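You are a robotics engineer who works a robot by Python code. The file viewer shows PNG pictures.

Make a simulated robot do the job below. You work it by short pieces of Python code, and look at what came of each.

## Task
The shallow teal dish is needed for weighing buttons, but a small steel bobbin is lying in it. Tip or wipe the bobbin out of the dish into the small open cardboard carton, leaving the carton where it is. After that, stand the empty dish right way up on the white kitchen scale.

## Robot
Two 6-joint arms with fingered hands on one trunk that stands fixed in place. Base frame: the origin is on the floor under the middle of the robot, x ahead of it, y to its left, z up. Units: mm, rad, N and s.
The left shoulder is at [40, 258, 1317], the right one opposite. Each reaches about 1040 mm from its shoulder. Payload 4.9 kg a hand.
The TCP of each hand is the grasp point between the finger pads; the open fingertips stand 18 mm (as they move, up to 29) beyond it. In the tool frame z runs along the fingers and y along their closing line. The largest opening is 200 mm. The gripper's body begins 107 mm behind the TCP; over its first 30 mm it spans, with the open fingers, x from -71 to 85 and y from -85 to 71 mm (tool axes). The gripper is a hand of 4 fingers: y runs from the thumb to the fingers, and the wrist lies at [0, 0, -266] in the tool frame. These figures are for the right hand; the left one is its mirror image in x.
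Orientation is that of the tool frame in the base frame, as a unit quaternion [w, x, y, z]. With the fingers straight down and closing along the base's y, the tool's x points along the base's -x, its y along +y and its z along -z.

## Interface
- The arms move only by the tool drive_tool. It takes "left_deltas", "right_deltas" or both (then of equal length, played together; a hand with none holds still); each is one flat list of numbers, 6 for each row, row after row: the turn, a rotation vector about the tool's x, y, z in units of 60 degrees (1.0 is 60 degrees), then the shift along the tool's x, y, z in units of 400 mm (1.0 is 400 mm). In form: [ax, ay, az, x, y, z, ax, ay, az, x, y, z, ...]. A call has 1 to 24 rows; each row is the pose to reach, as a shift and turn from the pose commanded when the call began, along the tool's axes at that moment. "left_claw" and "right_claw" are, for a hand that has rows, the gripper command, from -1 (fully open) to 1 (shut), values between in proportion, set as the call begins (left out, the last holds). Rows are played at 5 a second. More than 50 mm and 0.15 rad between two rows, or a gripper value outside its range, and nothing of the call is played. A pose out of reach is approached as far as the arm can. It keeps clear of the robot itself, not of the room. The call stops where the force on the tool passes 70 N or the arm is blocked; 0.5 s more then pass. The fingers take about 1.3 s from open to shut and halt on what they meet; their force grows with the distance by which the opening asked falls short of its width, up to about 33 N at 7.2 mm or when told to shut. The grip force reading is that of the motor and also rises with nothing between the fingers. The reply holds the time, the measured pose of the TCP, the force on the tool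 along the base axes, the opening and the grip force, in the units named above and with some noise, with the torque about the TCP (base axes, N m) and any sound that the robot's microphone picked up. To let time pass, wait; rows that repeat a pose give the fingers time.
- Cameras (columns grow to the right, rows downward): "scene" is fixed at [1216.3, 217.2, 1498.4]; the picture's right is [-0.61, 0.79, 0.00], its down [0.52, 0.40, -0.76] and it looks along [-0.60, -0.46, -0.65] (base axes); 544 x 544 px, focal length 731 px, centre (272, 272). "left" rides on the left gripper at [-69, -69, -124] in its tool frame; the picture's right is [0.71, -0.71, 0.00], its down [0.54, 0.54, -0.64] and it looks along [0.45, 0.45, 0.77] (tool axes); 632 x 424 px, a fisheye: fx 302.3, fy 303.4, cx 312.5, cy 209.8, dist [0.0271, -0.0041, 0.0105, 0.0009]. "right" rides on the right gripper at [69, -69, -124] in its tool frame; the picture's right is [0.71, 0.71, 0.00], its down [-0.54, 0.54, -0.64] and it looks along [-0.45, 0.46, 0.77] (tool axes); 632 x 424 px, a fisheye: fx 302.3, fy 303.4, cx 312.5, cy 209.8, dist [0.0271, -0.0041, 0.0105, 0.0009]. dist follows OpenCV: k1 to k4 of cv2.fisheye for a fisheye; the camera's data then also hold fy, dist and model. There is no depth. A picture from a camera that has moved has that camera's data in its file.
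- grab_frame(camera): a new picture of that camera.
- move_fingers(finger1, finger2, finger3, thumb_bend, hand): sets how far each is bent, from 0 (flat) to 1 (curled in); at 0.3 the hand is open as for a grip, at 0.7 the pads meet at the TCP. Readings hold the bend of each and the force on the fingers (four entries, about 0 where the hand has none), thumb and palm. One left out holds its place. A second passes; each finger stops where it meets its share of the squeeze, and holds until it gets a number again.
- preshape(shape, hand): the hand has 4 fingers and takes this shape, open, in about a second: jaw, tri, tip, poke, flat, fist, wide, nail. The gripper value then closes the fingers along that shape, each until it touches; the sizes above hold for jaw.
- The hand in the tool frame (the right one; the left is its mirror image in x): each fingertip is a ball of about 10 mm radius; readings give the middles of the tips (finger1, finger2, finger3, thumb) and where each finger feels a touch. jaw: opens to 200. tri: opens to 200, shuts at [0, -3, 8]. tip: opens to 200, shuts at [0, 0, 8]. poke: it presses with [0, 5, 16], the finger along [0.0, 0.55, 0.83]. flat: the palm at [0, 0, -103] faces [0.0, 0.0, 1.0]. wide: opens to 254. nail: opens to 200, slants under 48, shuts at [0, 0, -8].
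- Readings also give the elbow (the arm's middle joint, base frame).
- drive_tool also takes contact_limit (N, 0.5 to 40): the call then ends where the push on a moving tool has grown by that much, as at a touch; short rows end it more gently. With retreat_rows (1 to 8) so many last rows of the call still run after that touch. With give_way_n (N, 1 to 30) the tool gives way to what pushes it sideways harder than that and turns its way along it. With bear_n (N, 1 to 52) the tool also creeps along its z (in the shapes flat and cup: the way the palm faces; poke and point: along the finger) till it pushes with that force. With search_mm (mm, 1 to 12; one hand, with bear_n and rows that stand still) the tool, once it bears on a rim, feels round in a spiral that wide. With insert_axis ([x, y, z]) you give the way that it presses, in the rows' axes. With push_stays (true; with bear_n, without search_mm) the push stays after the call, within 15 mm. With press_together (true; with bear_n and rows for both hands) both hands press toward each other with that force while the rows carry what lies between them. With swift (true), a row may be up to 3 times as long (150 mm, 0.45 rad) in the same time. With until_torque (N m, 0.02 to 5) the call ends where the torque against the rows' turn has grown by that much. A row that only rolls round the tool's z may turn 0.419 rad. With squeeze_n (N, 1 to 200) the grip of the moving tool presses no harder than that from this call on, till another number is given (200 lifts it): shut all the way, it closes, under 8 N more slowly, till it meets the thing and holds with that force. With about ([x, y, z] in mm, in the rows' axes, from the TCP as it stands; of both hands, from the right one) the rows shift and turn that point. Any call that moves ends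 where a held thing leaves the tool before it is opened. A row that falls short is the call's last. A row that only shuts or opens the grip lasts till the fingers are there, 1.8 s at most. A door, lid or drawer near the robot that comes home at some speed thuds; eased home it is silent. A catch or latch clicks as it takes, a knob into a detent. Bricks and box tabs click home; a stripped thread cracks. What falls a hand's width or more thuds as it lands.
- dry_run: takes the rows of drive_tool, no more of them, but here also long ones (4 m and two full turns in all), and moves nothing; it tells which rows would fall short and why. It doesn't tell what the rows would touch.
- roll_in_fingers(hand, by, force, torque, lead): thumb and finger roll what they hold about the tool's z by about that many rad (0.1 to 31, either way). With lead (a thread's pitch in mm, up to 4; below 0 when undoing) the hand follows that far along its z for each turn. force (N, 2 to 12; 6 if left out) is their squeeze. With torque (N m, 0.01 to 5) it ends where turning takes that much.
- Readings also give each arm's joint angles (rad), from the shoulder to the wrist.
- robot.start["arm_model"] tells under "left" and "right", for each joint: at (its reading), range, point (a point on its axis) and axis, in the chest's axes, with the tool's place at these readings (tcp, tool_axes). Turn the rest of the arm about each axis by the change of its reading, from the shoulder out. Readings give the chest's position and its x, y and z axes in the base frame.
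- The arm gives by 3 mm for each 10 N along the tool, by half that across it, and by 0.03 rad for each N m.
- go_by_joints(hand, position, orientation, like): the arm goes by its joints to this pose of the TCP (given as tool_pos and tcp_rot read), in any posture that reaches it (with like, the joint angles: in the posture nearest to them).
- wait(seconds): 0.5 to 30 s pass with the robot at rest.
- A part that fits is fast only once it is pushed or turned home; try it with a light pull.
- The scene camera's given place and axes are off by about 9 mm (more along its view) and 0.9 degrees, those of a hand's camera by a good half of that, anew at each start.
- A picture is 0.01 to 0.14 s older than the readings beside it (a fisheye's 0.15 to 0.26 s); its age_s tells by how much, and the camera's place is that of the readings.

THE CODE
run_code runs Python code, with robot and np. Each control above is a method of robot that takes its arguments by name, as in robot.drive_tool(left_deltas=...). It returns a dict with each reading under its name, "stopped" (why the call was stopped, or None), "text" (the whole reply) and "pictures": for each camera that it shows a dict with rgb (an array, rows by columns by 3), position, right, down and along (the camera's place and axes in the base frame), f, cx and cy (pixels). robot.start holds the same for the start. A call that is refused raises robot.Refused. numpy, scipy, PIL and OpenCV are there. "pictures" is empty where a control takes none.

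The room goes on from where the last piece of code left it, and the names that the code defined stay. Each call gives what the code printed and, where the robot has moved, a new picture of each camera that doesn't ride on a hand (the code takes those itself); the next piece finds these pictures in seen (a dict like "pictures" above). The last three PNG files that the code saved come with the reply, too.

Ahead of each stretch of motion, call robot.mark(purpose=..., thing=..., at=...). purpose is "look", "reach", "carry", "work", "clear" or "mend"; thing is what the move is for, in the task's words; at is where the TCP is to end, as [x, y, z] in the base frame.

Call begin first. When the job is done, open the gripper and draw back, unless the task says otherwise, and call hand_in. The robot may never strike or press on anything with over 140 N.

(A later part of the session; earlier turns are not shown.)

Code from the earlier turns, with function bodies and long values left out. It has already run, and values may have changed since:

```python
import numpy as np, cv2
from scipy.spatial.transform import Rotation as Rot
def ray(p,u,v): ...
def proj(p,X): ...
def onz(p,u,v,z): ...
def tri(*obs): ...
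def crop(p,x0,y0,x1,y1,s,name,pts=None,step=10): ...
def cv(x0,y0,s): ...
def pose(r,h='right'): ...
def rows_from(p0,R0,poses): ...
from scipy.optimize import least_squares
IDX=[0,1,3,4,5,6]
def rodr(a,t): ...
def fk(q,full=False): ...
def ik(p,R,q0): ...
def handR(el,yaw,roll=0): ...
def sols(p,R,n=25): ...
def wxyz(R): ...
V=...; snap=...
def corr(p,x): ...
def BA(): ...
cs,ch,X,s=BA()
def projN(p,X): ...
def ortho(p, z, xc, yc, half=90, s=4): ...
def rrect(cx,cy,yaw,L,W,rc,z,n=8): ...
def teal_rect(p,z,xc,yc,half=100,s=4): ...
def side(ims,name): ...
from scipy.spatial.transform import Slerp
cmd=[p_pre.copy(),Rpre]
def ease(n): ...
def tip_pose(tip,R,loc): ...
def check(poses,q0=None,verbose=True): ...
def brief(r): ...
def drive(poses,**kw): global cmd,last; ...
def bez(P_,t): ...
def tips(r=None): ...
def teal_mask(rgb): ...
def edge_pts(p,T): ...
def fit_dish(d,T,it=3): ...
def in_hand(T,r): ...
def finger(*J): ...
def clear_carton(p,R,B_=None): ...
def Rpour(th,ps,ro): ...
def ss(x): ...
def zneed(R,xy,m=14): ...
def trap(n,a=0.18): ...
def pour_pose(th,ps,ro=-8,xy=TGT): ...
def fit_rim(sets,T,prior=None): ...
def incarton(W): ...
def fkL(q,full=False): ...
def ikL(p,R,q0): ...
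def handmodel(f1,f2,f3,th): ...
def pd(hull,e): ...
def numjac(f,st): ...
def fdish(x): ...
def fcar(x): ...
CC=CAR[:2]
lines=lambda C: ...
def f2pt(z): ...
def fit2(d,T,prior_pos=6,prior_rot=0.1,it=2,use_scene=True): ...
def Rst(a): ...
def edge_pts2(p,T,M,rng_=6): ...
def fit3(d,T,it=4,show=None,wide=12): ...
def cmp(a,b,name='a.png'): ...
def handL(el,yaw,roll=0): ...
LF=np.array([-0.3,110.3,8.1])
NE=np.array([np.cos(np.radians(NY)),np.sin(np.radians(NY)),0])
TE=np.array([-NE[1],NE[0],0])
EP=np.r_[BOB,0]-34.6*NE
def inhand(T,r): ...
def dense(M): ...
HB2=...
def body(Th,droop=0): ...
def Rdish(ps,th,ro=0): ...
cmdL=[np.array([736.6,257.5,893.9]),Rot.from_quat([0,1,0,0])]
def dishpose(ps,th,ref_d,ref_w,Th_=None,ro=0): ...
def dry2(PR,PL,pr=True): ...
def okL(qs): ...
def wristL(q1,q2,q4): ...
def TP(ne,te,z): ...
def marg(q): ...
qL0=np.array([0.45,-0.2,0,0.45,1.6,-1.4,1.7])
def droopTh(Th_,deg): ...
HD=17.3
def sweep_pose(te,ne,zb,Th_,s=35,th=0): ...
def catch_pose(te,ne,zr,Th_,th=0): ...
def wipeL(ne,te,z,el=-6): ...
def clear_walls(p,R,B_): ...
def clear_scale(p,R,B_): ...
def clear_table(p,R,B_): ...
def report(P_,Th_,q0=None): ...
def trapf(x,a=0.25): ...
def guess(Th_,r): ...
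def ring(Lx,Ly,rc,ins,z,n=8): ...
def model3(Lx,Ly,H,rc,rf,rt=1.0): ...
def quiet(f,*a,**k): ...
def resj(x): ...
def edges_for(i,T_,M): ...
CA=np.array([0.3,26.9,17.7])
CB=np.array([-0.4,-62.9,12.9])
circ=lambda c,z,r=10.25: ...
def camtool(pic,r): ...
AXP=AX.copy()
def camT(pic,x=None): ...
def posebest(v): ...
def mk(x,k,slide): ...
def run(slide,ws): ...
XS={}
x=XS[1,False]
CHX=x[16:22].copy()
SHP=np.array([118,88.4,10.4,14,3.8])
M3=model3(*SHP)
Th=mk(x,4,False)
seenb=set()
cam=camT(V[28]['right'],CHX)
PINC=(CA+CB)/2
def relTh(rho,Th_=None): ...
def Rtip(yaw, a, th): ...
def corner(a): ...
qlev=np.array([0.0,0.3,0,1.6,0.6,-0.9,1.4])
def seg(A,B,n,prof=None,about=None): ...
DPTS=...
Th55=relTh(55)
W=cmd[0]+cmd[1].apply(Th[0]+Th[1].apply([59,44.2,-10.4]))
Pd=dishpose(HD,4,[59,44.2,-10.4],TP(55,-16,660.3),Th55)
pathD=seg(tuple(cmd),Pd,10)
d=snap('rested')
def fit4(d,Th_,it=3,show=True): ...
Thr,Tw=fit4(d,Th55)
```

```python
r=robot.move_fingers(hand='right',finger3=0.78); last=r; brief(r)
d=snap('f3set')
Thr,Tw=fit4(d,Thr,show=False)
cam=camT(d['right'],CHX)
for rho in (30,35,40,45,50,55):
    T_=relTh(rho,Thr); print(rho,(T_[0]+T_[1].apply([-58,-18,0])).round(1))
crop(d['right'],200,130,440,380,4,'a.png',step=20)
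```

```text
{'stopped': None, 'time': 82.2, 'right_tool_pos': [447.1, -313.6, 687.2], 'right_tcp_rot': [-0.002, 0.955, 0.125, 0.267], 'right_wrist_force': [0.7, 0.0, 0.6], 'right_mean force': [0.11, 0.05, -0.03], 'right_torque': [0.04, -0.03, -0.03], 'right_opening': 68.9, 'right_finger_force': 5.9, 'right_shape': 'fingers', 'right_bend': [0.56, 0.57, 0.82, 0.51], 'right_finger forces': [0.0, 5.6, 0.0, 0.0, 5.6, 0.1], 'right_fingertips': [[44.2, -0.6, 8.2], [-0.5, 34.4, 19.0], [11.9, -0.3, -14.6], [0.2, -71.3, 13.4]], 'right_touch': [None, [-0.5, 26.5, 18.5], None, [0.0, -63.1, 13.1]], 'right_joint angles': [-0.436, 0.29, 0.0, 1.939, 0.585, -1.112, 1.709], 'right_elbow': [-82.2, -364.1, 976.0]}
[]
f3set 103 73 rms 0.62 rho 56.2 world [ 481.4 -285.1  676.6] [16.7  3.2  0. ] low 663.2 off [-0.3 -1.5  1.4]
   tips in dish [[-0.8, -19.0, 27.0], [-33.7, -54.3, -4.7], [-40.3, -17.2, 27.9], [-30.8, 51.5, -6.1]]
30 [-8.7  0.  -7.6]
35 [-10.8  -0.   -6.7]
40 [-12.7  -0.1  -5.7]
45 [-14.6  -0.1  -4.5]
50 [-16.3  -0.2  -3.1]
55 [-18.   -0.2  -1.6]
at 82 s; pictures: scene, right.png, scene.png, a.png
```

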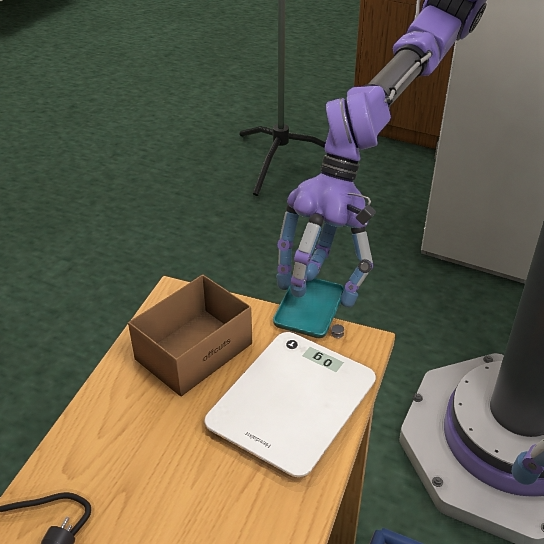

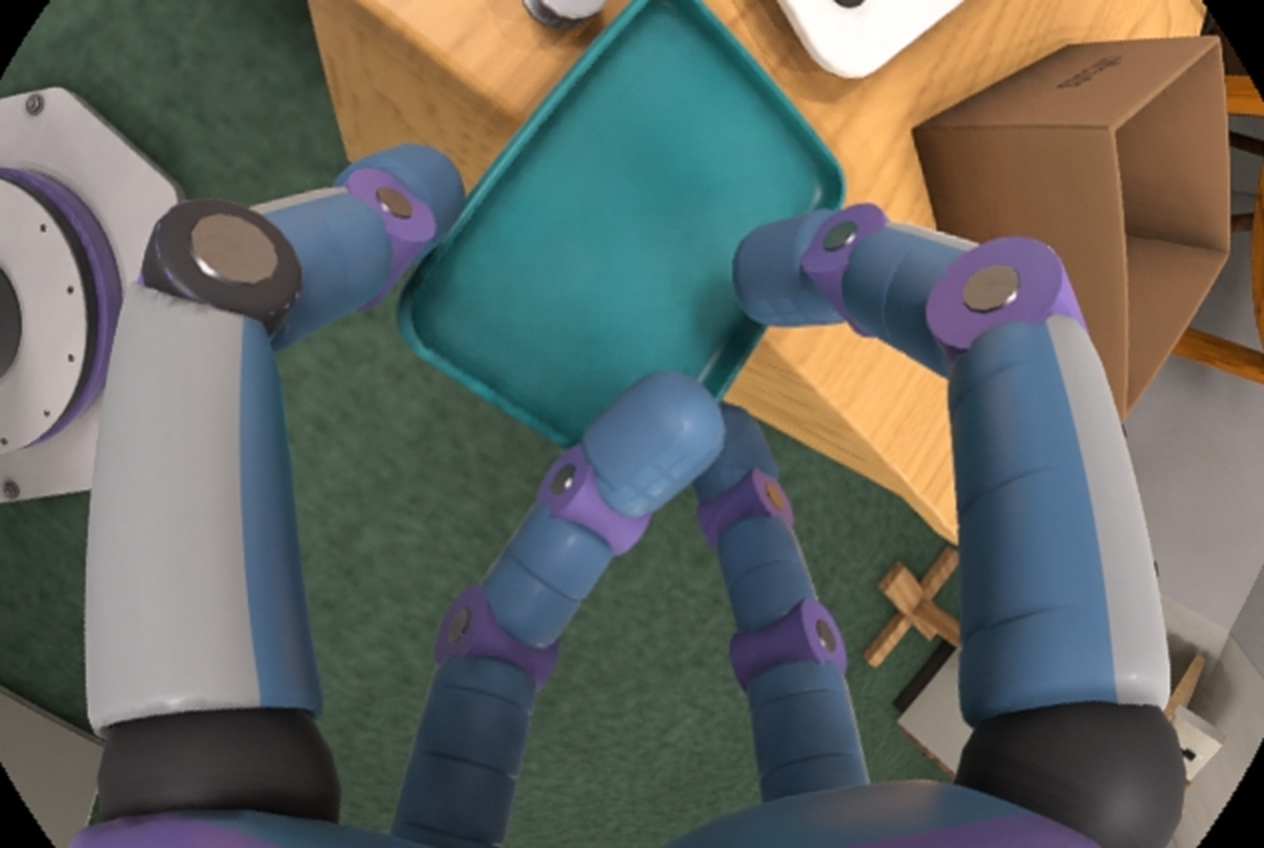

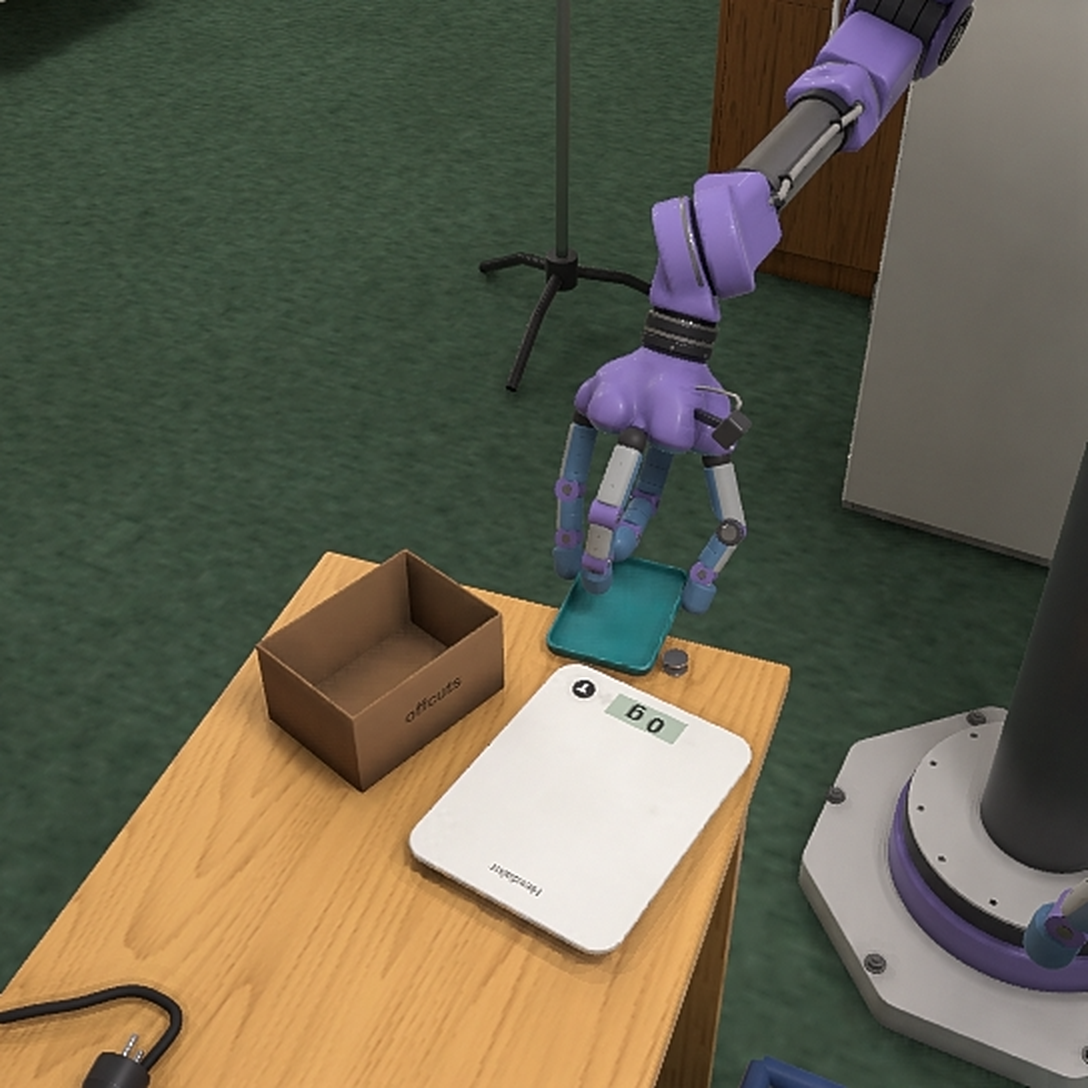

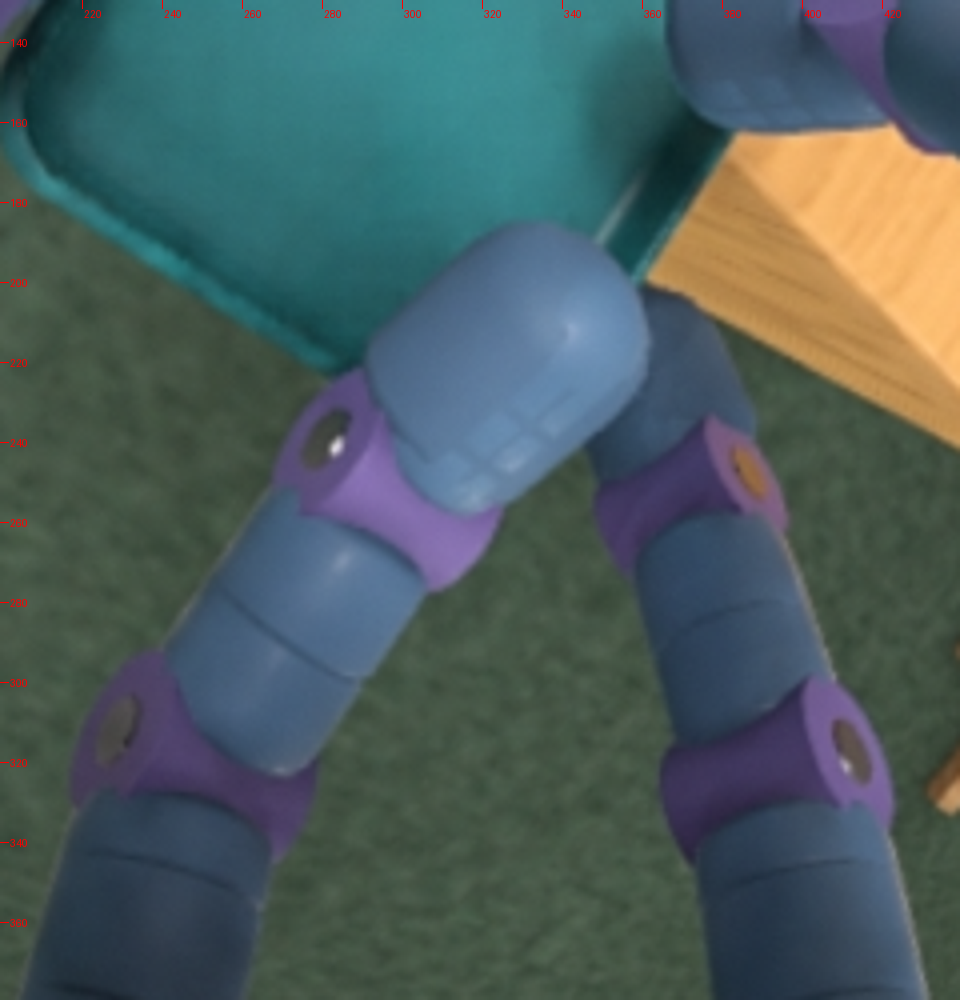

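```python
Pe=(cmd[0]+60.5*TE+1.0*NE,cmd[1])
pathS=seg(tuple(cmd),Pe,11)
check(pathS[::5])
robot.mark(purpose='mend',thing='bobbin',at=[float(x) for x in Pe[0]])
r=drive(pathS)
d=snap('swept')
Thr,Tw=fit4(d,Thr,show=False)
cS=corr(d['scene'],cs); B1=TP(34.6,57,0)
crop(d['scene'],310,290,410,370,10,'b.png',pts=projN(cS,np.vstack([circ(B1,671.5),circ(B1,660.5)])),step=10)
```

```text
[ 448. -314.  686.] step 1.2 0.0 d 492.0 [-0.44  0.28  1.93  0.57 -1.1   1.7 ] 0.0
[ 438. -283.  686.] step 33.1 0.0 d 483.0 [-0.46  0.17  1.96  0.49 -1.12  1.66] 0.0
[ 431. -257.  686.] step 26.2 0.0 d 478.0 [-0.48  0.07  1.98  0.43 -1.13  1.62] 0.0
{'stopped': None, 'time': 84.6, 'right_tool_pos': [430.4, -256.5, 688.4], 'right_tcp_rot': [-0.001, 0.955, 0.125, 0.267], 'right_wrist_force': [0.2, 0.3, 0.0], 'right_torque': [-0.02, 0.0, 0.0], 'right_opening': 68.9, 'right_finger_force': 5.8, 'right_shape': 'fingers', 'right_bend': [0.56, 0.57, 0.81, 0.51], 'right_finger forces': [0.0, 5.6, 0.0, 0.0, 5.6, 0.1], 'right_fingertips': [[44.2, -0.6, 8.2], [-0.5, 34.4, 19.0], [11.6, -0.2, -13.6], [0.2, -71.3, 13.4]], 'right_touch': [None, [0.3, 26.8, 18.0], None, [-0.4, -62.9, 12.0]], 'right_joint angles': [-0.473, 0.07, 0.0, 1.991, 0.44, -1.148, 1.63], 'right_elbow': [-101.1, -284.9, 970.8]}
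["right joints allow a turn about the tool's z of: [1.222, -4.538]"]
swept 106 75 rms 0.7 rho 55.0 world [ 464.5 -228.4  676.6] [16.6  4.4  0. ] low 662.0 off [-0.3 -1.7  1.2]
   tips in dish [[-1.4, -18.9, 27.5], [-33.6, -54.3, -4.9], [-40.6, -17.4, 26.6], [-30.8, 51.5, -6.3]]
at 85 s; pictures: scene, right.png, scene.png, b.png
```

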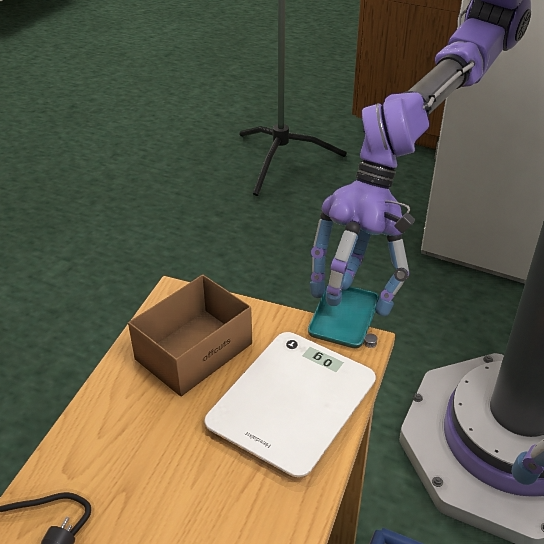

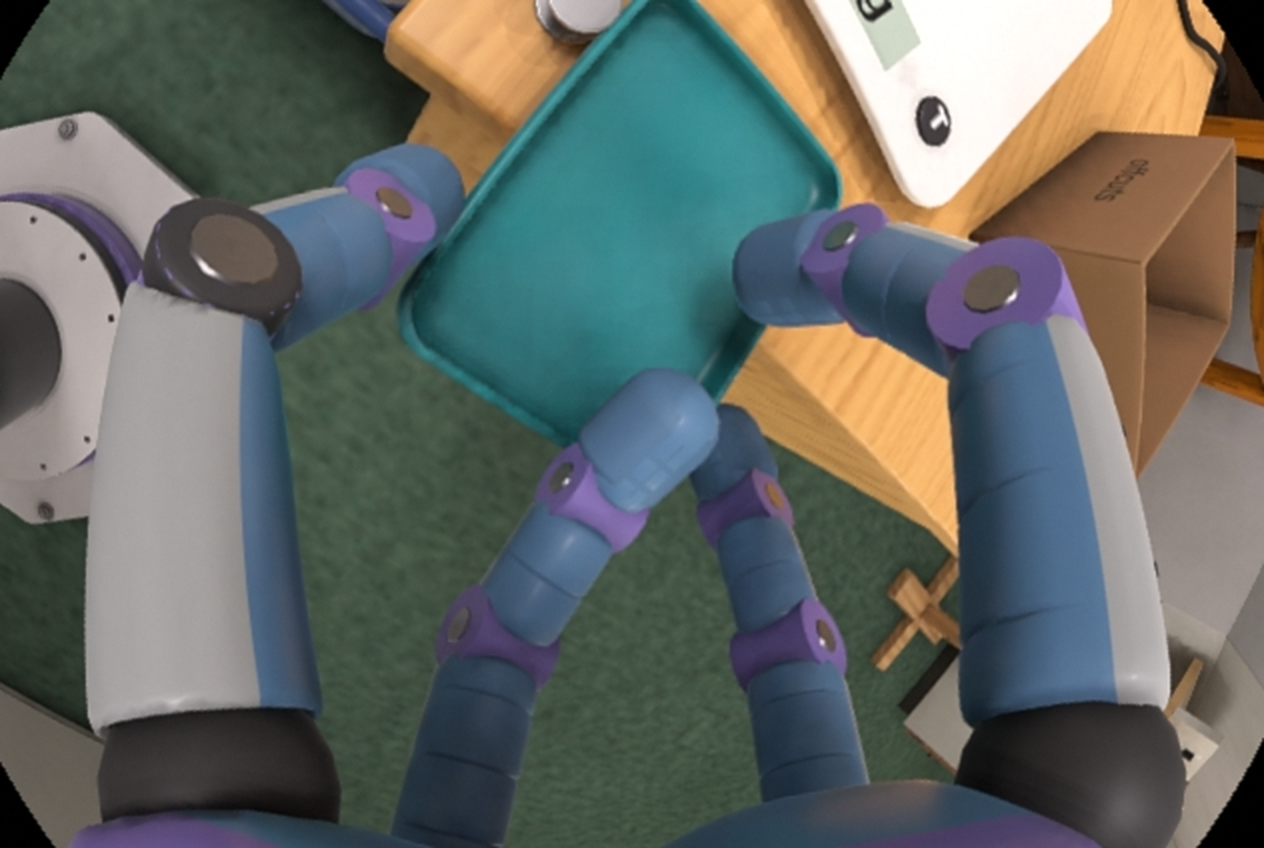

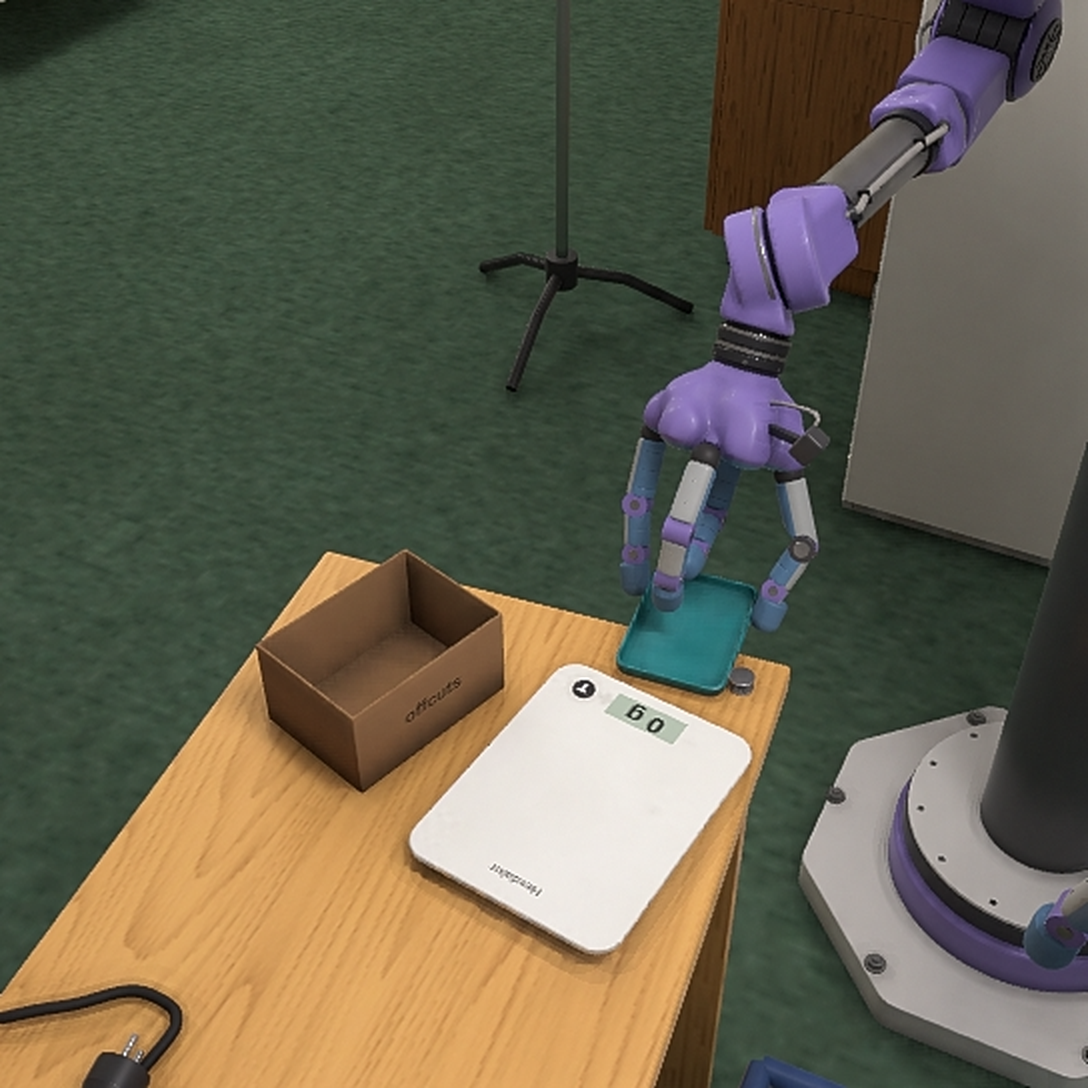

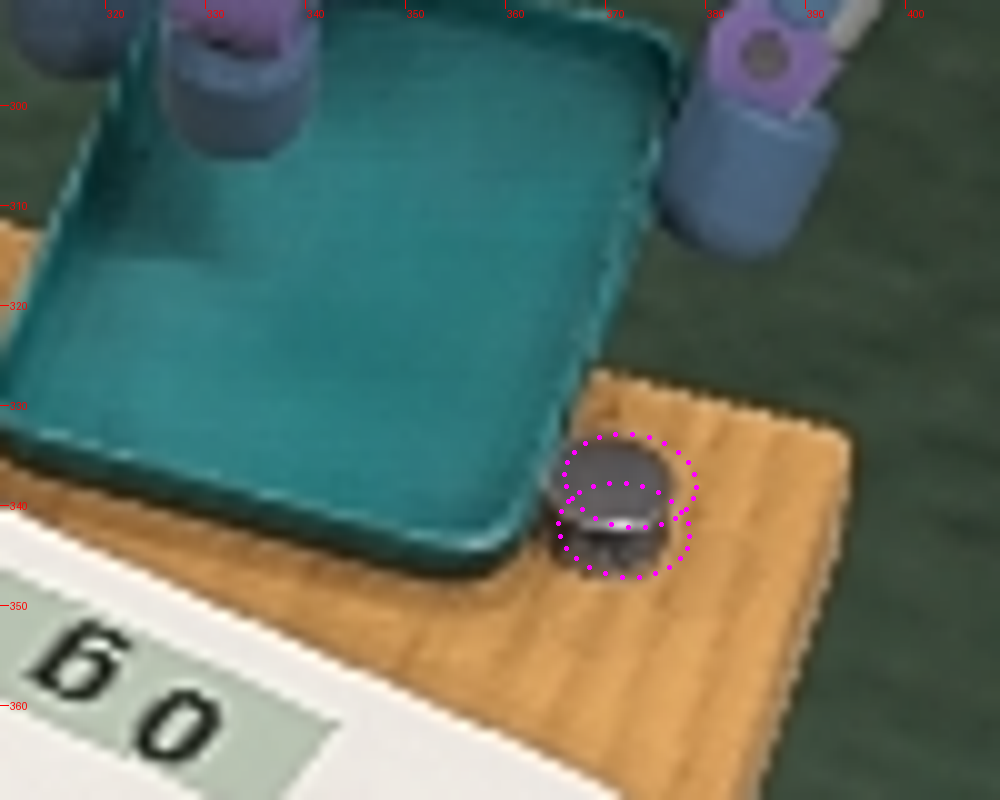

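```python
r=robot.move_fingers(hand='right',finger3=0.74); last=r; brief(r)
d=snap('f3set2')
cam=camT(d['right'],CHX)
crop(d['right'],200,130,440,380,4,'a.png',step=20)
cS=corr(d['scene'],cs)
P_=onz(cS,370.4,337.7,671.5); print(P_.round(1),round((P_-EP)@NE,1),round((P_-EP)@TE,1))
crop(d['scene'],350,320,400,360,20,'b.png',pts=projN(cS,np.vstack([circ(P_,671.5),circ(P_,660.5)])),step=10)
```

```text
{'stopped': None, 'time': 85.5, 'right_tool_pos': [430.5, -256.5, 688.4], 'right_tcp_rot': [-0.002, 0.955, 0.125, 0.267], 'right_wrist_force': [0.2, 0.5, -0.2], 'right_mean force': [0.15, -0.01, -0.26], 'right_torque': [-0.03, 0.0, 0.03], 'right_opening': 68.9, 'right_finger_force': 5.5, 'right_shape': 'fingers', 'right_bend': [0.56, 0.57, 0.78, 0.51], 'right_finger forces': [0.1, 5.6, 0.0, 0.0, 5.6, 0.0], 'right_fingertips': [[44.2, -0.6, 8.2], [-0.5, 34.4, 19.0], [4.3, -0.1, -6.2], [0.2, -71.3, 13.4]], 'right_touch': [None, [-0.3, 27.1, 18.5], None, [0.4, -63.0, 12.5]], 'right_joint angles': [-0.473, 0.07, 0.0, 1.99, 0.442, -1.148, 1.63], 'right_elbow': [-100.2, -285.2, 972.2]}
[]
[ 486.  -165.3  671.5] 36.1 53.9
at 86 s; pictures: scene, scene.png, a.png, b.png
```

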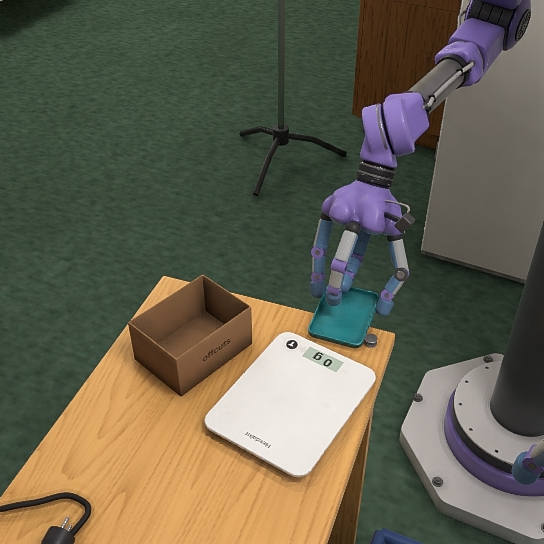

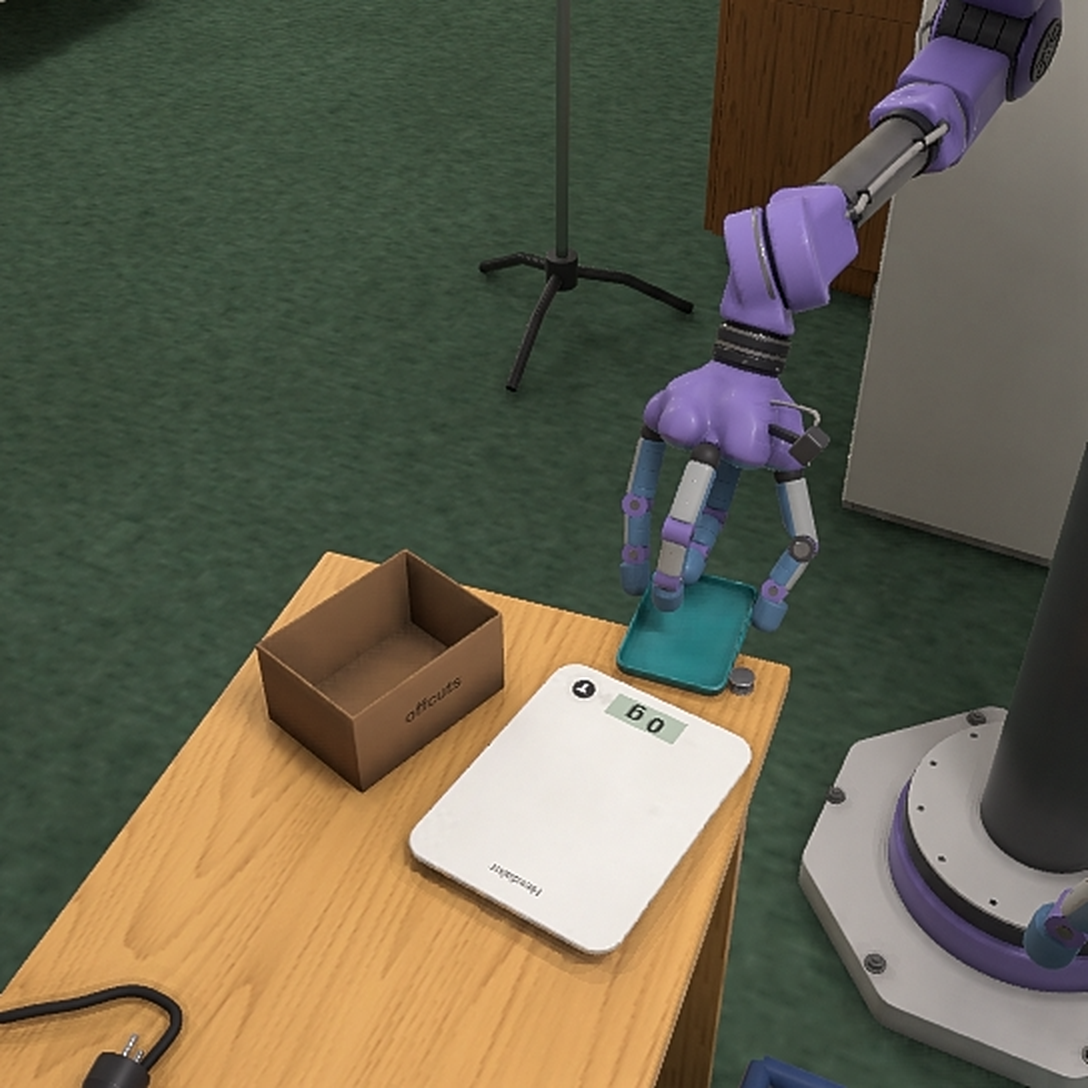

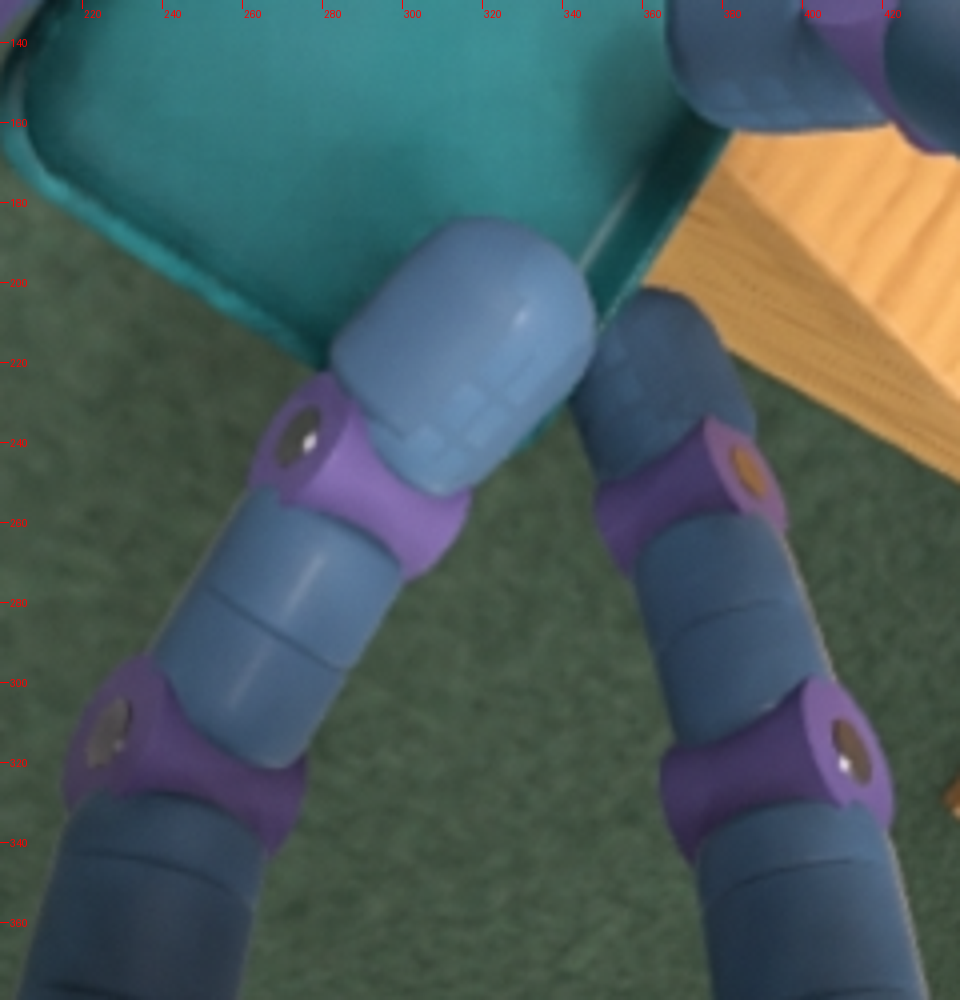

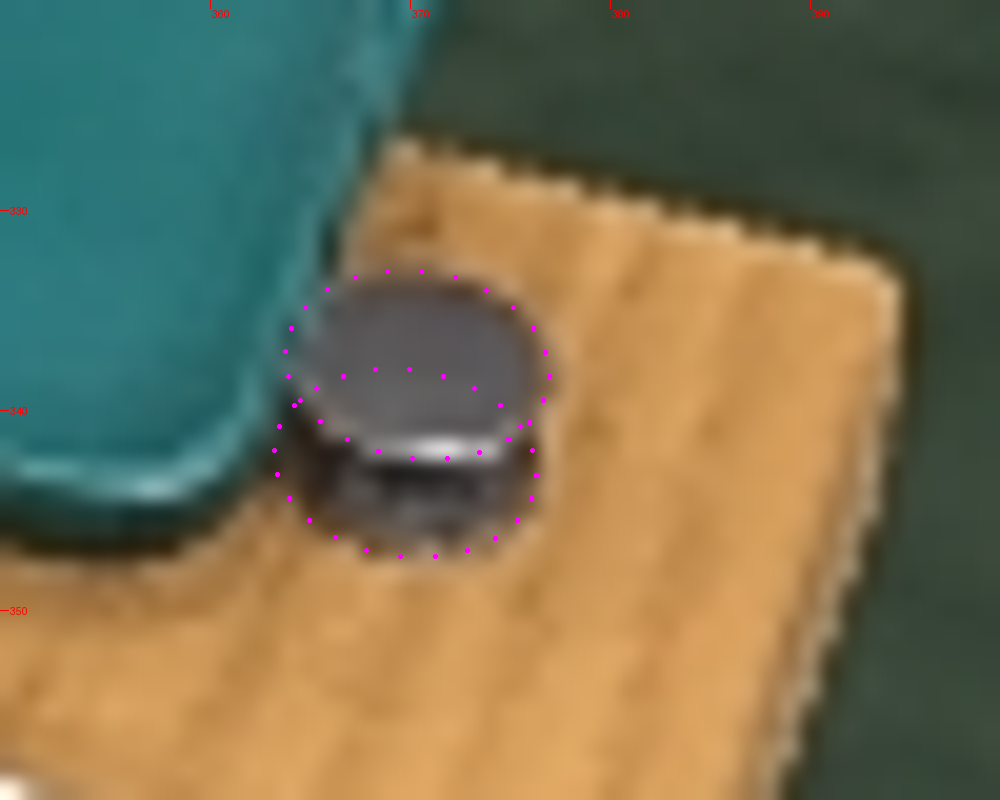

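```python
BOB=np.array([486.0,-165.3]); BNE,BTE=36.1,53.9
o,dv=ray(cam,274,239); print('f3 joint',(o+dv*(-12.5-o[1])/dv[1]).round(1))
def chain(pts,r): return [[*(np.array(a,float)+(np.array(b,float)-np.array(a,float))*t),r] for a,b in zip(pts[:-1],pts[1:]) for t in np.linspace(0,1,5)]
HB2[15:30]=np.array(chain([(-56,0,-106),(-44,0,-46),(-13,0,-20),(4,0,-6)],12))
fing=[(56,-106),(93,-57),(105,-19),(110,8)]
HBL=np.vstack([chain([(r_*c,r_*s,z) for r_,z in fing],11) for c,s in [(0,1),(1,0),(-1,0),(0,-1)]]+[HB2[60:]*[-1,1,1,1]])
def gap(PR_,BR,PL_,BL):
    A=PR_[0]+PR_[1].apply(BR[:,:3]); B=PL_[0]+PL_[1].apply(BL[:,:3])
    return (np.linalg.norm(A[:,None]-B[None],axis=2)-BR[:,3][:,None]-BL[:,3][None]).min()
ELW=-8
def bestyaw(ne,te,z,el):
    res=[]
    for yaw in np.arange(-112,-92,0.5):
        P_=tip_pose(TP(ne,te,z),handL(el,yaw),LF); q,e=ikL(*P_,qL0)
        if e<0.2: res.append((min(marg(q),(q[3]-0.17)/5),yaw,q))
    return max(res,key=lambda x:x[0])
for el in (-6,-8,-10):
    for ne,z in [(64,688),(62,673.5),(35,673.5),(20,673.5),(8,673.5)]:
        b=bestyaw(ne,BTE+0.5,z,el); P_=tip_pose(TP(ne,BTE+.5,z),handL(el,b[1]),LF); print(el,ne,z,'yaw',b[1],round(b[0],3),b[2].round(2),'clr',round(clear_table(*P_,HBL),1),round(clear_scale(*P_,HBL),1))
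```

```text
f3 joint [-15.  -12.5 -19.8]
-6 64 688 yaw -100.0 0.046 [ 0.55 -0.18  0.    0.4   2.13 -1.96  1.61] clr 17.0 16.5
-6 62 673.5 yaw -97.0 0.043 [ 0.51 -0.18  0.    0.42  2.12 -1.91  1.56] clr 2.5 16.7
-6 35 673.5 yaw -102.5 0.035 [ 0.55 -0.19  0.    0.35  2.11 -1.99  1.57] clr 2.5 35.7
-6 20 673.5 yaw -105.0 0.026 [ 0.55 -0.2   0.    0.35  2.1  -2.03  1.59] clr 2.5 45.9
-6 8 673.5 yaw -107.5 0.023 [ 0.58 -0.21  0.    0.29  2.09 -2.06  1.59] clr 2.5 53.1
-8 64 688 yaw -97.5 0.047 [ 0.51 -0.18  0.    0.43  2.17 -1.95  1.59] clr 17.0 17.5
-8 62 673.5 yaw -95.0 0.046 [ 0.5  -0.17  0.    0.41  2.17 -1.9   1.53] clr 2.5 18.4
-8 35 673.5 yaw -100.0 0.035 [ 0.51 -0.19  0.    0.38  2.15 -1.98  1.56] clr 2.5 38.4
-8 20 673.5 yaw -103.0 0.031 [ 0.54 -0.2   0.    0.33  2.14 -2.02  1.57] clr 2.5 48.0
-8 8 673.5 yaw -105.0 0.023 [ 0.54 -0.2   0.    0.33  2.14 -2.05  1.58] clr 2.5 56.1
-10 64 688 yaw -95.5 0.049 [ 0.5  -0.17  0.    0.42  2.22 -1.95  1.57] clr 17.0 18.3
-10 62 673.5 yaw -93.0 0.044 [ 0.49 -0.17  0.    0.39  2.22 -1.9   1.49] clr 2.5 20.0
-10 35 673.5 yaw -98.0 0.038 [ 0.51 -0.18  0.    0.36  2.2  -1.98  1.53] clr 2.5 40.3
-10 20 673.5 yaw -100.5 0.03 [ 0.5  -0.19  0.    0.36  2.19 -2.02  1.55] clr 2.5 50.9
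-10 8 673.5 yaw -103.0 0.026 [ 0.53 -0.2   0.    0.3   2.18 -2.05  1.55] clr 2.5 58.6
at 86 s; pictures: none, as the robot has not moved
```

```python
Th=Thr; Th36=relTh(36)
def wipeL(ne,te,z): return tip_pose(TP(ne,te,z),handL(ELW,np.interp(ne,[8,20,35,62],[-105,-102.7,-100,-95])-(z-673.5)*0.15),LF)
pin0=cmd[0]+cmd[1].apply(PINC); n0,t0=(pin0-EP)@NE,(pin0-EP)@TE
Pk=catch_pose(52,-7,661,Th36,th=3); pin1=Pk[0]+Pk[1].apply(PINC); n1,t1=(pin1-EP)@NE,(pin1-EP)@TE
print(n0,t0,pin0[2],n1,t1,pin1[2])
N=20; sl=Slerp([0,1],Rot.concatenate([cmd[1],Pk[1]])); pathC=[]
for k in range(N):
    t=(k+1)/N
    ne=n0+(n1-n0)*trapf((t-0.03)/0.72,0.3); te=t0-3*trapf(t/0.18)+(t1-t0+3)*trapf((t-0.45)/0.55,0.35); z=pin0[2]+(pin1[2]-pin0[2])*trapf((t-0.68)/0.32,0.4)
    R=sl(trapf(t/0.6,0.3)); pathC.append((TP(ne,te,z)-R.apply(PINC),R))
PLs=wipeL(63,BTE+0.5,682); qb,_=ikL(*PLs,qL0); qa=np.array(last['left_joint angles']); pathL=[]
for u in trap(N,0.25):
    q=qa+(qb-qa)*u; q[3]+=0.33*np.sin(np.pi*u**1.5); q[0]-=0.16*np.sin(np.pi*u**1.5)
    p,R=fkL(q); pathL.append((p+(cmdL[0]-fkL(qa)[0])*(1-u),R))
pathL[-1]=PLs
pp=tuple(cmdL); qs=check(pathC,verbose=False); qq=qa
for (p,R),PL_,q in zip(pathC,pathL,qs):
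    el=np.degrees(np.arcsin(-R.apply([0,0,1])[2])); T_=relTh(max(36,el-3.5)); Wd=p+R.apply(T_[0]+T_[1].apply(DPTS)); tp=PL_[0]+PL_[1].apply(LF); qq,e=ikL(*PL_,qq)
    print('el',round(el),'farNE',round(((Wd-EP)@NE).max(),1),'to bobbin',round(np.linalg.norm(Wd[:,:2]-BOB,axis=1).min()-10.25,1),'low',Wd[:,2].min().round(1),q[IDX].round(2),'| L',round((tp-EP)@NE),round((tp-EP)@TE),round(tp[2]),'step',round(np.linalg.norm(PL_[0]-pp[0])),round((pp[1].inv()*PL_[1]).magnitude(),3),'m',round(marg(qq),2),'clr',round(clear_table(*PL_,HBL)),round(clear_scale(*PL_,HBL)),round(gap((p,R),body(T_),PL_,HBL)))
    pp=PL_
r=dry2(pathC+[catch_pose(52,-1.5,655.5,Th36,3)]*4,pathL+[wipeL(n_,BTE+.5,673.5) for n_ in (58,40,22,6)])
print(gap(catch_pose(52,-1.5,655.5,Th36,3),HB2,wipeL(6,BTE,673.5),HBL))
```

```text
-35.01795975865287 -1.1702064985252338 671.7364122047519 -98.18683445910932 50.176933330544145 660.9831037248443
el 58 farNE 56.9 to bobbin 0.3 low 659.7 [-0.48  0.07  1.98  0.43 -1.11  1.62] | L 432 485 881 step 5 0.014 m 0.33 clr 282 304 431
el 57 farNE 55.6 to bobbin 1.3 low 659.7 [-0.49  0.09  1.98  0.43 -1.08  1.61] | L 427 474 869 step 15 0.042 m 0.32 clr 273 293 422
el 56 farNE 52.8 to bobbin 2.4 low 659.8 [-0.51  0.1   1.98  0.44 -1.02  1.59] | L 418 457 849 step 24 0.068 m 0.32 clr 258 275 403
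el 53 farNE 48.5 to bobbin 2.5 low 659.8 [-0.54  0.12  1.98  0.44 -0.94  1.56] | L 403 432 824 step 33 0.094 m 0.31 clr 241 253 377
el 51 farNE 42.8 to bobbin 3.4 low 659.9 [-0.58  0.14  1.98  0.44 -0.85  1.53] | L 382 400 795 step 40 0.118 m 0.28 clr 223 229 346
el 49 farNE 36.5 to bobbin 5.6 low 660.0 [-0.61  0.16  1.98  0.45 -0.75  1.5 ] | L 356 365 767 step 43 0.129 m 0.26 clr 190 208 316
el 46 farNE 30.2 to bobbin 8.8 low 660.0 [-0.64  0.18  1.97  0.46 -0.66  1.46] | L 329 330 744 step 41 0.127 m 0.22 clr 163 187 290
el 44 farNE 23.9 to bobbin 13.0 low 660.1 [-0.67  0.2   1.96  0.47 -0.57  1.41] | L 301 295 726 step 39 0.126 m 0.18 clr 144 158 271
el 42 farNE 17.6 to bobbin 17.5 low 660.1 [-0.7   0.21  1.95  0.5  -0.48  1.36] | L 272 262 713 step 36 0.124 m 0.16 clr 134 137 256
el 40 farNE 11.3 to bobbin 22.1 low 660.1 [-0.72  0.22  1.94  0.53 -0.41  1.3 ] | L 243 230 704 step 34 0.123 m 0.14 clr 131 124 240
el 39 farNE 5.1 to bobbin 25.9 low 660.8 [-0.74  0.22  1.94  0.56 -0.37  1.25] | L 215 200 698 step 31 0.121 m 0.12 clr 110 119 213
el 39 farNE 0.0 to bobbin 28.8 low 661.3 [-0.76  0.21  1.94  0.57 -0.35  1.22] | L 187 172 694 step 29 0.12 m 0.1 clr 82 91 186
el 39 farNE -3.6 to bobbin 30.4 low 661.3 [-0.77  0.19  1.95  0.57 -0.35  1.19] | L 161 145 692 step 26 0.119 m 0.08 clr 57 59 162
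el 39 farNE -5.7 to bobbin 31.7 low 661.2 [-0.78  0.16  1.96  0.58 -0.35  1.16] | L 137 121 690 step 23 0.12 m 0.06 clr 35 30 141
el 39 farNE -6.4 to bobbin 32.2 low 660.3 [-0.78  0.14  1.96  0.58 -0.35  1.13] | L 113 98 688 step 20 0.121 m 0.05 clr 20 4 116
el 39 farNE -6.4 to bobbin 32.3 low 658.2 [-0.79  0.11  1.95  0.6  -0.35  1.09] | L 94 80 686 step 15 0.109 m 0.05 clr 15 1 92
el 39 farNE -6.4 to bobbin 32.5 low 655.4 [-0.79  0.08  1.95  0.61 -0.35  1.05] | L 80 68 684 step 11 0.086 m 0.05 clr 13 7 77
el 39 farNE -6.4 to bobbin 32.3 low 652.8 [-0.79  0.06  1.94  0.62 -0.35  1.01] | L 70 60 683 step 7 0.061 m 0.04 clr 12 13 68
el 39 farNE -6.4 to bobbin 32.3 low 651.1 [-0.79  0.05  1.94  0.63 -0.34  1.  ] | L 65 56 682 step 4 0.036 m 0.04 clr 11 16 63
el 39 farNE -6.4 to bobbin 32.4 low 650.6 [-0.79  0.05  1.94  0.63 -0.34  0.99] | L 63 54 682 step 1 0.012 m 0.04 clr 11 17 61
every row is in reach
47.277397535500015
at 86 s; pictures: scene
```

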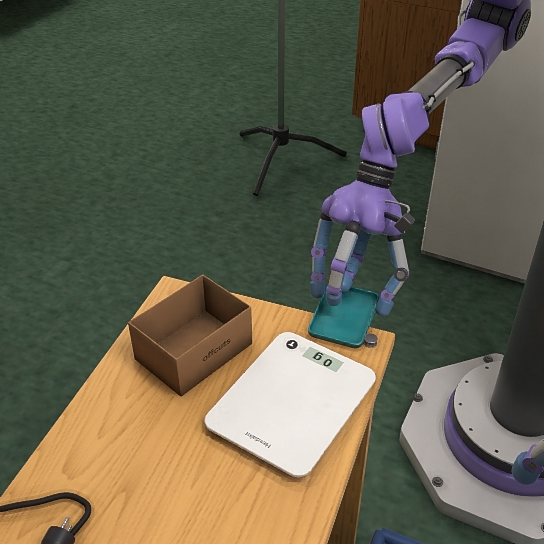

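```python
pathL=[]
for u in trap(N,0.25):
    q=qa+(qb-qa)*u; q[3]+=0.33*np.sin(np.pi*u**1.5); q[0]-=0.16*np.sin(np.pi*u**1.5)
    p,R=fkL(q); b_=np.sin(np.pi*u**3)
    pathL.append((p+(cmdL[0]-fkL(qa)[0])*(1-u)+b_*(-42*NE+10*TE+np.array([0,0,5.])),R))
pathL[-1]=PLs
pp=tuple(cmdL); qq=qa; rows_=[]
for PL_ in pathL:
    tp=PL_[0]+PL_[1].apply(LF); qq,e=ikL(*PL_,qq)
    rows_.append((round((tp-EP)@NE),round((tp-EP)@TE),round(tp[2]),round(np.linalg.norm(PL_[0]-pp[0])),round(float(marg(qq)),2),round(float(qq[3]),2),round(clear_table(*PL_,HBL)),round(clear_scale(*PL_,HBL)))); pp=PL_
print(rows_)
ok='every row' in dry2(pathC,pathL)['text'] and min(r_[-1] for r_ in rows_)>=14 and max(r_[3] for r_ in rows_)<50
def drive2(PR_,PL_,**kw):
    global last,cmd,cmdL
    if PR_: kw['right_deltas']=rows_from(cmd[0],cmd[1],PR_)
    if PL_: kw['left_deltas']=rows_from(cmdL[0],cmdL[1],PL_)
    r=robot.drive_tool(**kw); last=r
    if PR_: cmd=list(pose(r)) if r['stopped'] else [PR_[-1][0].copy(),PR_[-1][1]]
    if PL_: cmdL=list(pose(r,'left')) if r['stopped'] else [PL_[-1][0].copy(),PL_[-1][1]]
    print(r['text']); return r
if ok:
    robot.mark(purpose='mend',thing='bobbin',at=[float(x) for x in PLs[0]])
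    r=drive2(pathC,pathL)
    d=snap('catch0')
    Thr,Tw=fit4(d,Th36,it=4)
```

```text
[(432, 485, 881, 5, 0.33, 0.96, 282, 304), (427, 474, 869, 15, 0.32, 0.95, 273, 293), (418, 457, 849, 24, 0.32, 0.95, 258, 275), (403, 432, 824, 33, 0.31, 0.94, 241, 253), (381, 400, 795, 41, 0.28, 0.95, 223, 229), (355, 365, 767, 43, 0.26, 0.97, 190, 208), (326, 331, 745, 42, 0.2, 0.99, 164, 187), (294, 297, 727, 40, 0.18, 1.02, 145, 158), (261, 265, 714, 39, 0.15, 1.06, 136, 138), (227, 234, 706, 38, 0.11, 1.09, 133, 126), (192, 205, 701, 36, 0.08, 1.11, 116, 122), (157, 179, 698, 34, 0.05, 1.12, 90, 92), (124, 154, 696, 31, 0.02, 1.12, 66, 61), (95, 130, 695, 25, 0.0, 1.08, 46, 37), (73, 108, 693, 19, -0.01, 1.0, 29, 31), (61, 88, 690, 13, -0.01, 0.88, 19, 33), (59, 73, 687, 12, -0.0, 0.74, 16, 28), (60, 62, 684, 10, 0.02, 0.6, 13, 23), (62, 56, 683, 7, 0.03, 0.48, 12, 19), (63, 54, 682, 2, 0.04, 0.44, 11, 17)]
left hand would fall short: row 15, 16, 17 (row 15: the arm would meet the robot's body; short by 18.0 mm and 0.122 rad; another posture of the arm reaches the last pose)
at 86 s; pictures: scene
```

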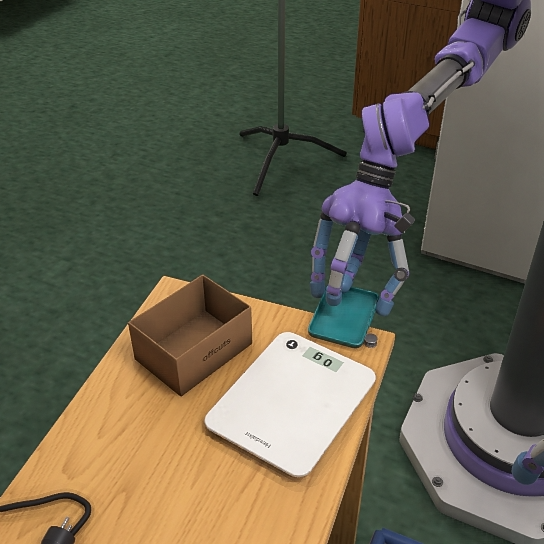

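```python
pathL=[]; WR=np.array([0,0,-265.7])
for u in trap(N,0.25):
    q=qa+(qb-qa)*u; q[3]+=0.33*np.sin(np.pi*u**1.5); q[0]-=0.16*np.sin(np.pi*u**1.5)
    p,R=fkL(q); b_=np.sin(np.pi*u**3); w=p+R.apply(WR)+(cmdL[0]-fkL(qa)[0])*(1-u)+[0,6*b_,4*b_]
    R=Rot.from_euler('z',-7*b_,degrees=True)*R
    pathL.append((w-R.apply(WR),R))
pathL[-1]=PLs
pp=tuple(cmdL); qq=qa; rows_=[]
for PL_ in pathL:
    tp=PL_[0]+PL_[1].apply(LF); qq,e=ikL(*PL_,qq)
    rows_.append((round((tp-EP)@NE),round((tp-EP)@TE),round(tp[2]),round(np.linalg.norm(PL_[0]-pp[0])),round((pp[1].inv()*PL_[1]).magnitude(),3),round(float(marg(qq)),2),round(clear_table(*PL_,HBL)),round(clear_scale(*PL_,HBL)))); pp=PL_
print(rows_)
ok='every row' in dry2(pathC,pathL)['text'] and min(r_[-1] for r_ in rows_)>=14 and max(r_[3] for r_ in rows_)<50 and max(r_[4] for r_ in rows_)<0.149
if ok:
    robot.mark(purpose='mend',thing='bobbin',at=[float(x) for x in PLs[0]])
    r=drive2(pathC,pathL)
    d=snap('catch0')
    Thr,Tw=fit4(d,Th36,it=4)
```

```text
[(432, 485, 881, 5, 0.014, 0.33, 282, 304), (427, 474, 869, 15, 0.042, 0.32, 273, 293), (418, 457, 849, 24, 0.068, 0.32, 258, 275), (403, 432, 824, 33, 0.094, 0.31, 241, 253), (382, 400, 795, 40, 0.119, 0.28, 223, 229), (356, 365, 767, 43, 0.13, 0.26, 190, 208), (329, 331, 745, 41, 0.129, 0.22, 163, 187), (300, 297, 727, 39, 0.129, 0.18, 145, 158), (270, 265, 714, 37, 0.128, 0.16, 135, 138), (238, 235, 705, 35, 0.127, 0.14, 133, 126), (206, 208, 700, 33, 0.125, 0.12, 118, 122), (173, 184, 697, 30, 0.123, 0.1, 94, 100), (142, 162, 695, 27, 0.12, 0.08, 73, 72), (113, 141, 694, 24, 0.119, 0.07, 54, 46), (88, 119, 692, 20, 0.121, 0.06, 35, 28), (73, 97, 689, 17, 0.117, 0.05, 20, 25), (66, 79, 686, 15, 0.102, 0.04, 15, 23), (63, 65, 684, 11, 0.079, 0.04, 13, 20), (63, 57, 683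, 7, 0.049, 0.04, 11, 18), (63, 54, 682, 2, 0.016, 0.04, 11, 17)]
every row is in reach
time: 90.0
left_tool_pos: [513.3, -133.1, 788.7]
left_tcp_rot: [0.044, -0.037, -0.656, 0.753]
left_wrist_force: [0.5, 0.0, 0.2]
left_torque: [0.0, -0.03, 0.01]
left_opening: 200.0
left_finger_force: 0.0
left_shape: jaw
left_bend: [0.3, 0.3, 0.3, 0.3]
left_finger forces: [0.1, 0.0, 0.0, 0.1, 0.0, 0.0]
left_fingertips: [[-109.8, -0.3, 8.1], [-0.3, 110.3, 8.1], [110.0, 0.2, 8.0], [0.6, -110.4, 8.2]]
left_joint angles: [0.501, -0.175, 0.0, 0.433, 2.171, -1.934, 1.571]
left_elbow: [245.6, 193.9, 1009.1]
right_tool_pos: [352.1, -225.4, 672.6]
right_tcp_rot: [-0.03, 0.896, 0.115, 0.429]
right_wrist_force: [-0.9, -0.2, 0.0]
right_torque: [0.01, 0.05, 0.02]
right_opening: 68.9
right_finger_force: 6.3
right_shape: fingers
right_bend: [0.56, 0.57, 0.76, 0.51]
right_finger forces: [0.1, 5.3, 1.1, 0.1, 5.6, 0.0]
right_fingertips: [[44.2, -0.6, 8.2], [-1.4, 34.2, 18.4], [2.2, -0.2, -2.8], [0.2, -71.3, 13.4]]
right_touch: [-, [-1.5, 26.6, 17.9], [-20.3, -1.0, -2.8], [-0.4, -62.8, 13.1]]
right_joint angles: [-0.791, 0.035, 0.0, 1.946, 0.607, -0.358, 1.016]
right_elbow: [-201.0, -268.5, 1030.5]
left joints allow a turn about the tool's z of: [4.538, -1.396]
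right joints allow a turn about the tool's z of: [1.92, -4.014]
chest position: [0.3, 0.3, 1316.9]
chest axes: [[1.0, 0.0, 0.0], [0.0, 1.0, 0.0], [0.0, 0.0, 1.0]]
catch0 108 60 rms 0.85 rho 53.1 world [ 388.6 -196.3  675.2] [ 16.7 -13.9   0.9] low 651.4 off [ 0.1 -1.   0.2]
   tips in dish [[-2.4, -18.5, 28.5], [-34.3, -54.4, -4.4], [-42.5, -18.3, 12.1], [-31.2, 51.1, -7.2]]
at 90 s; pictures: scene, scene.png, a.png, b.png
```

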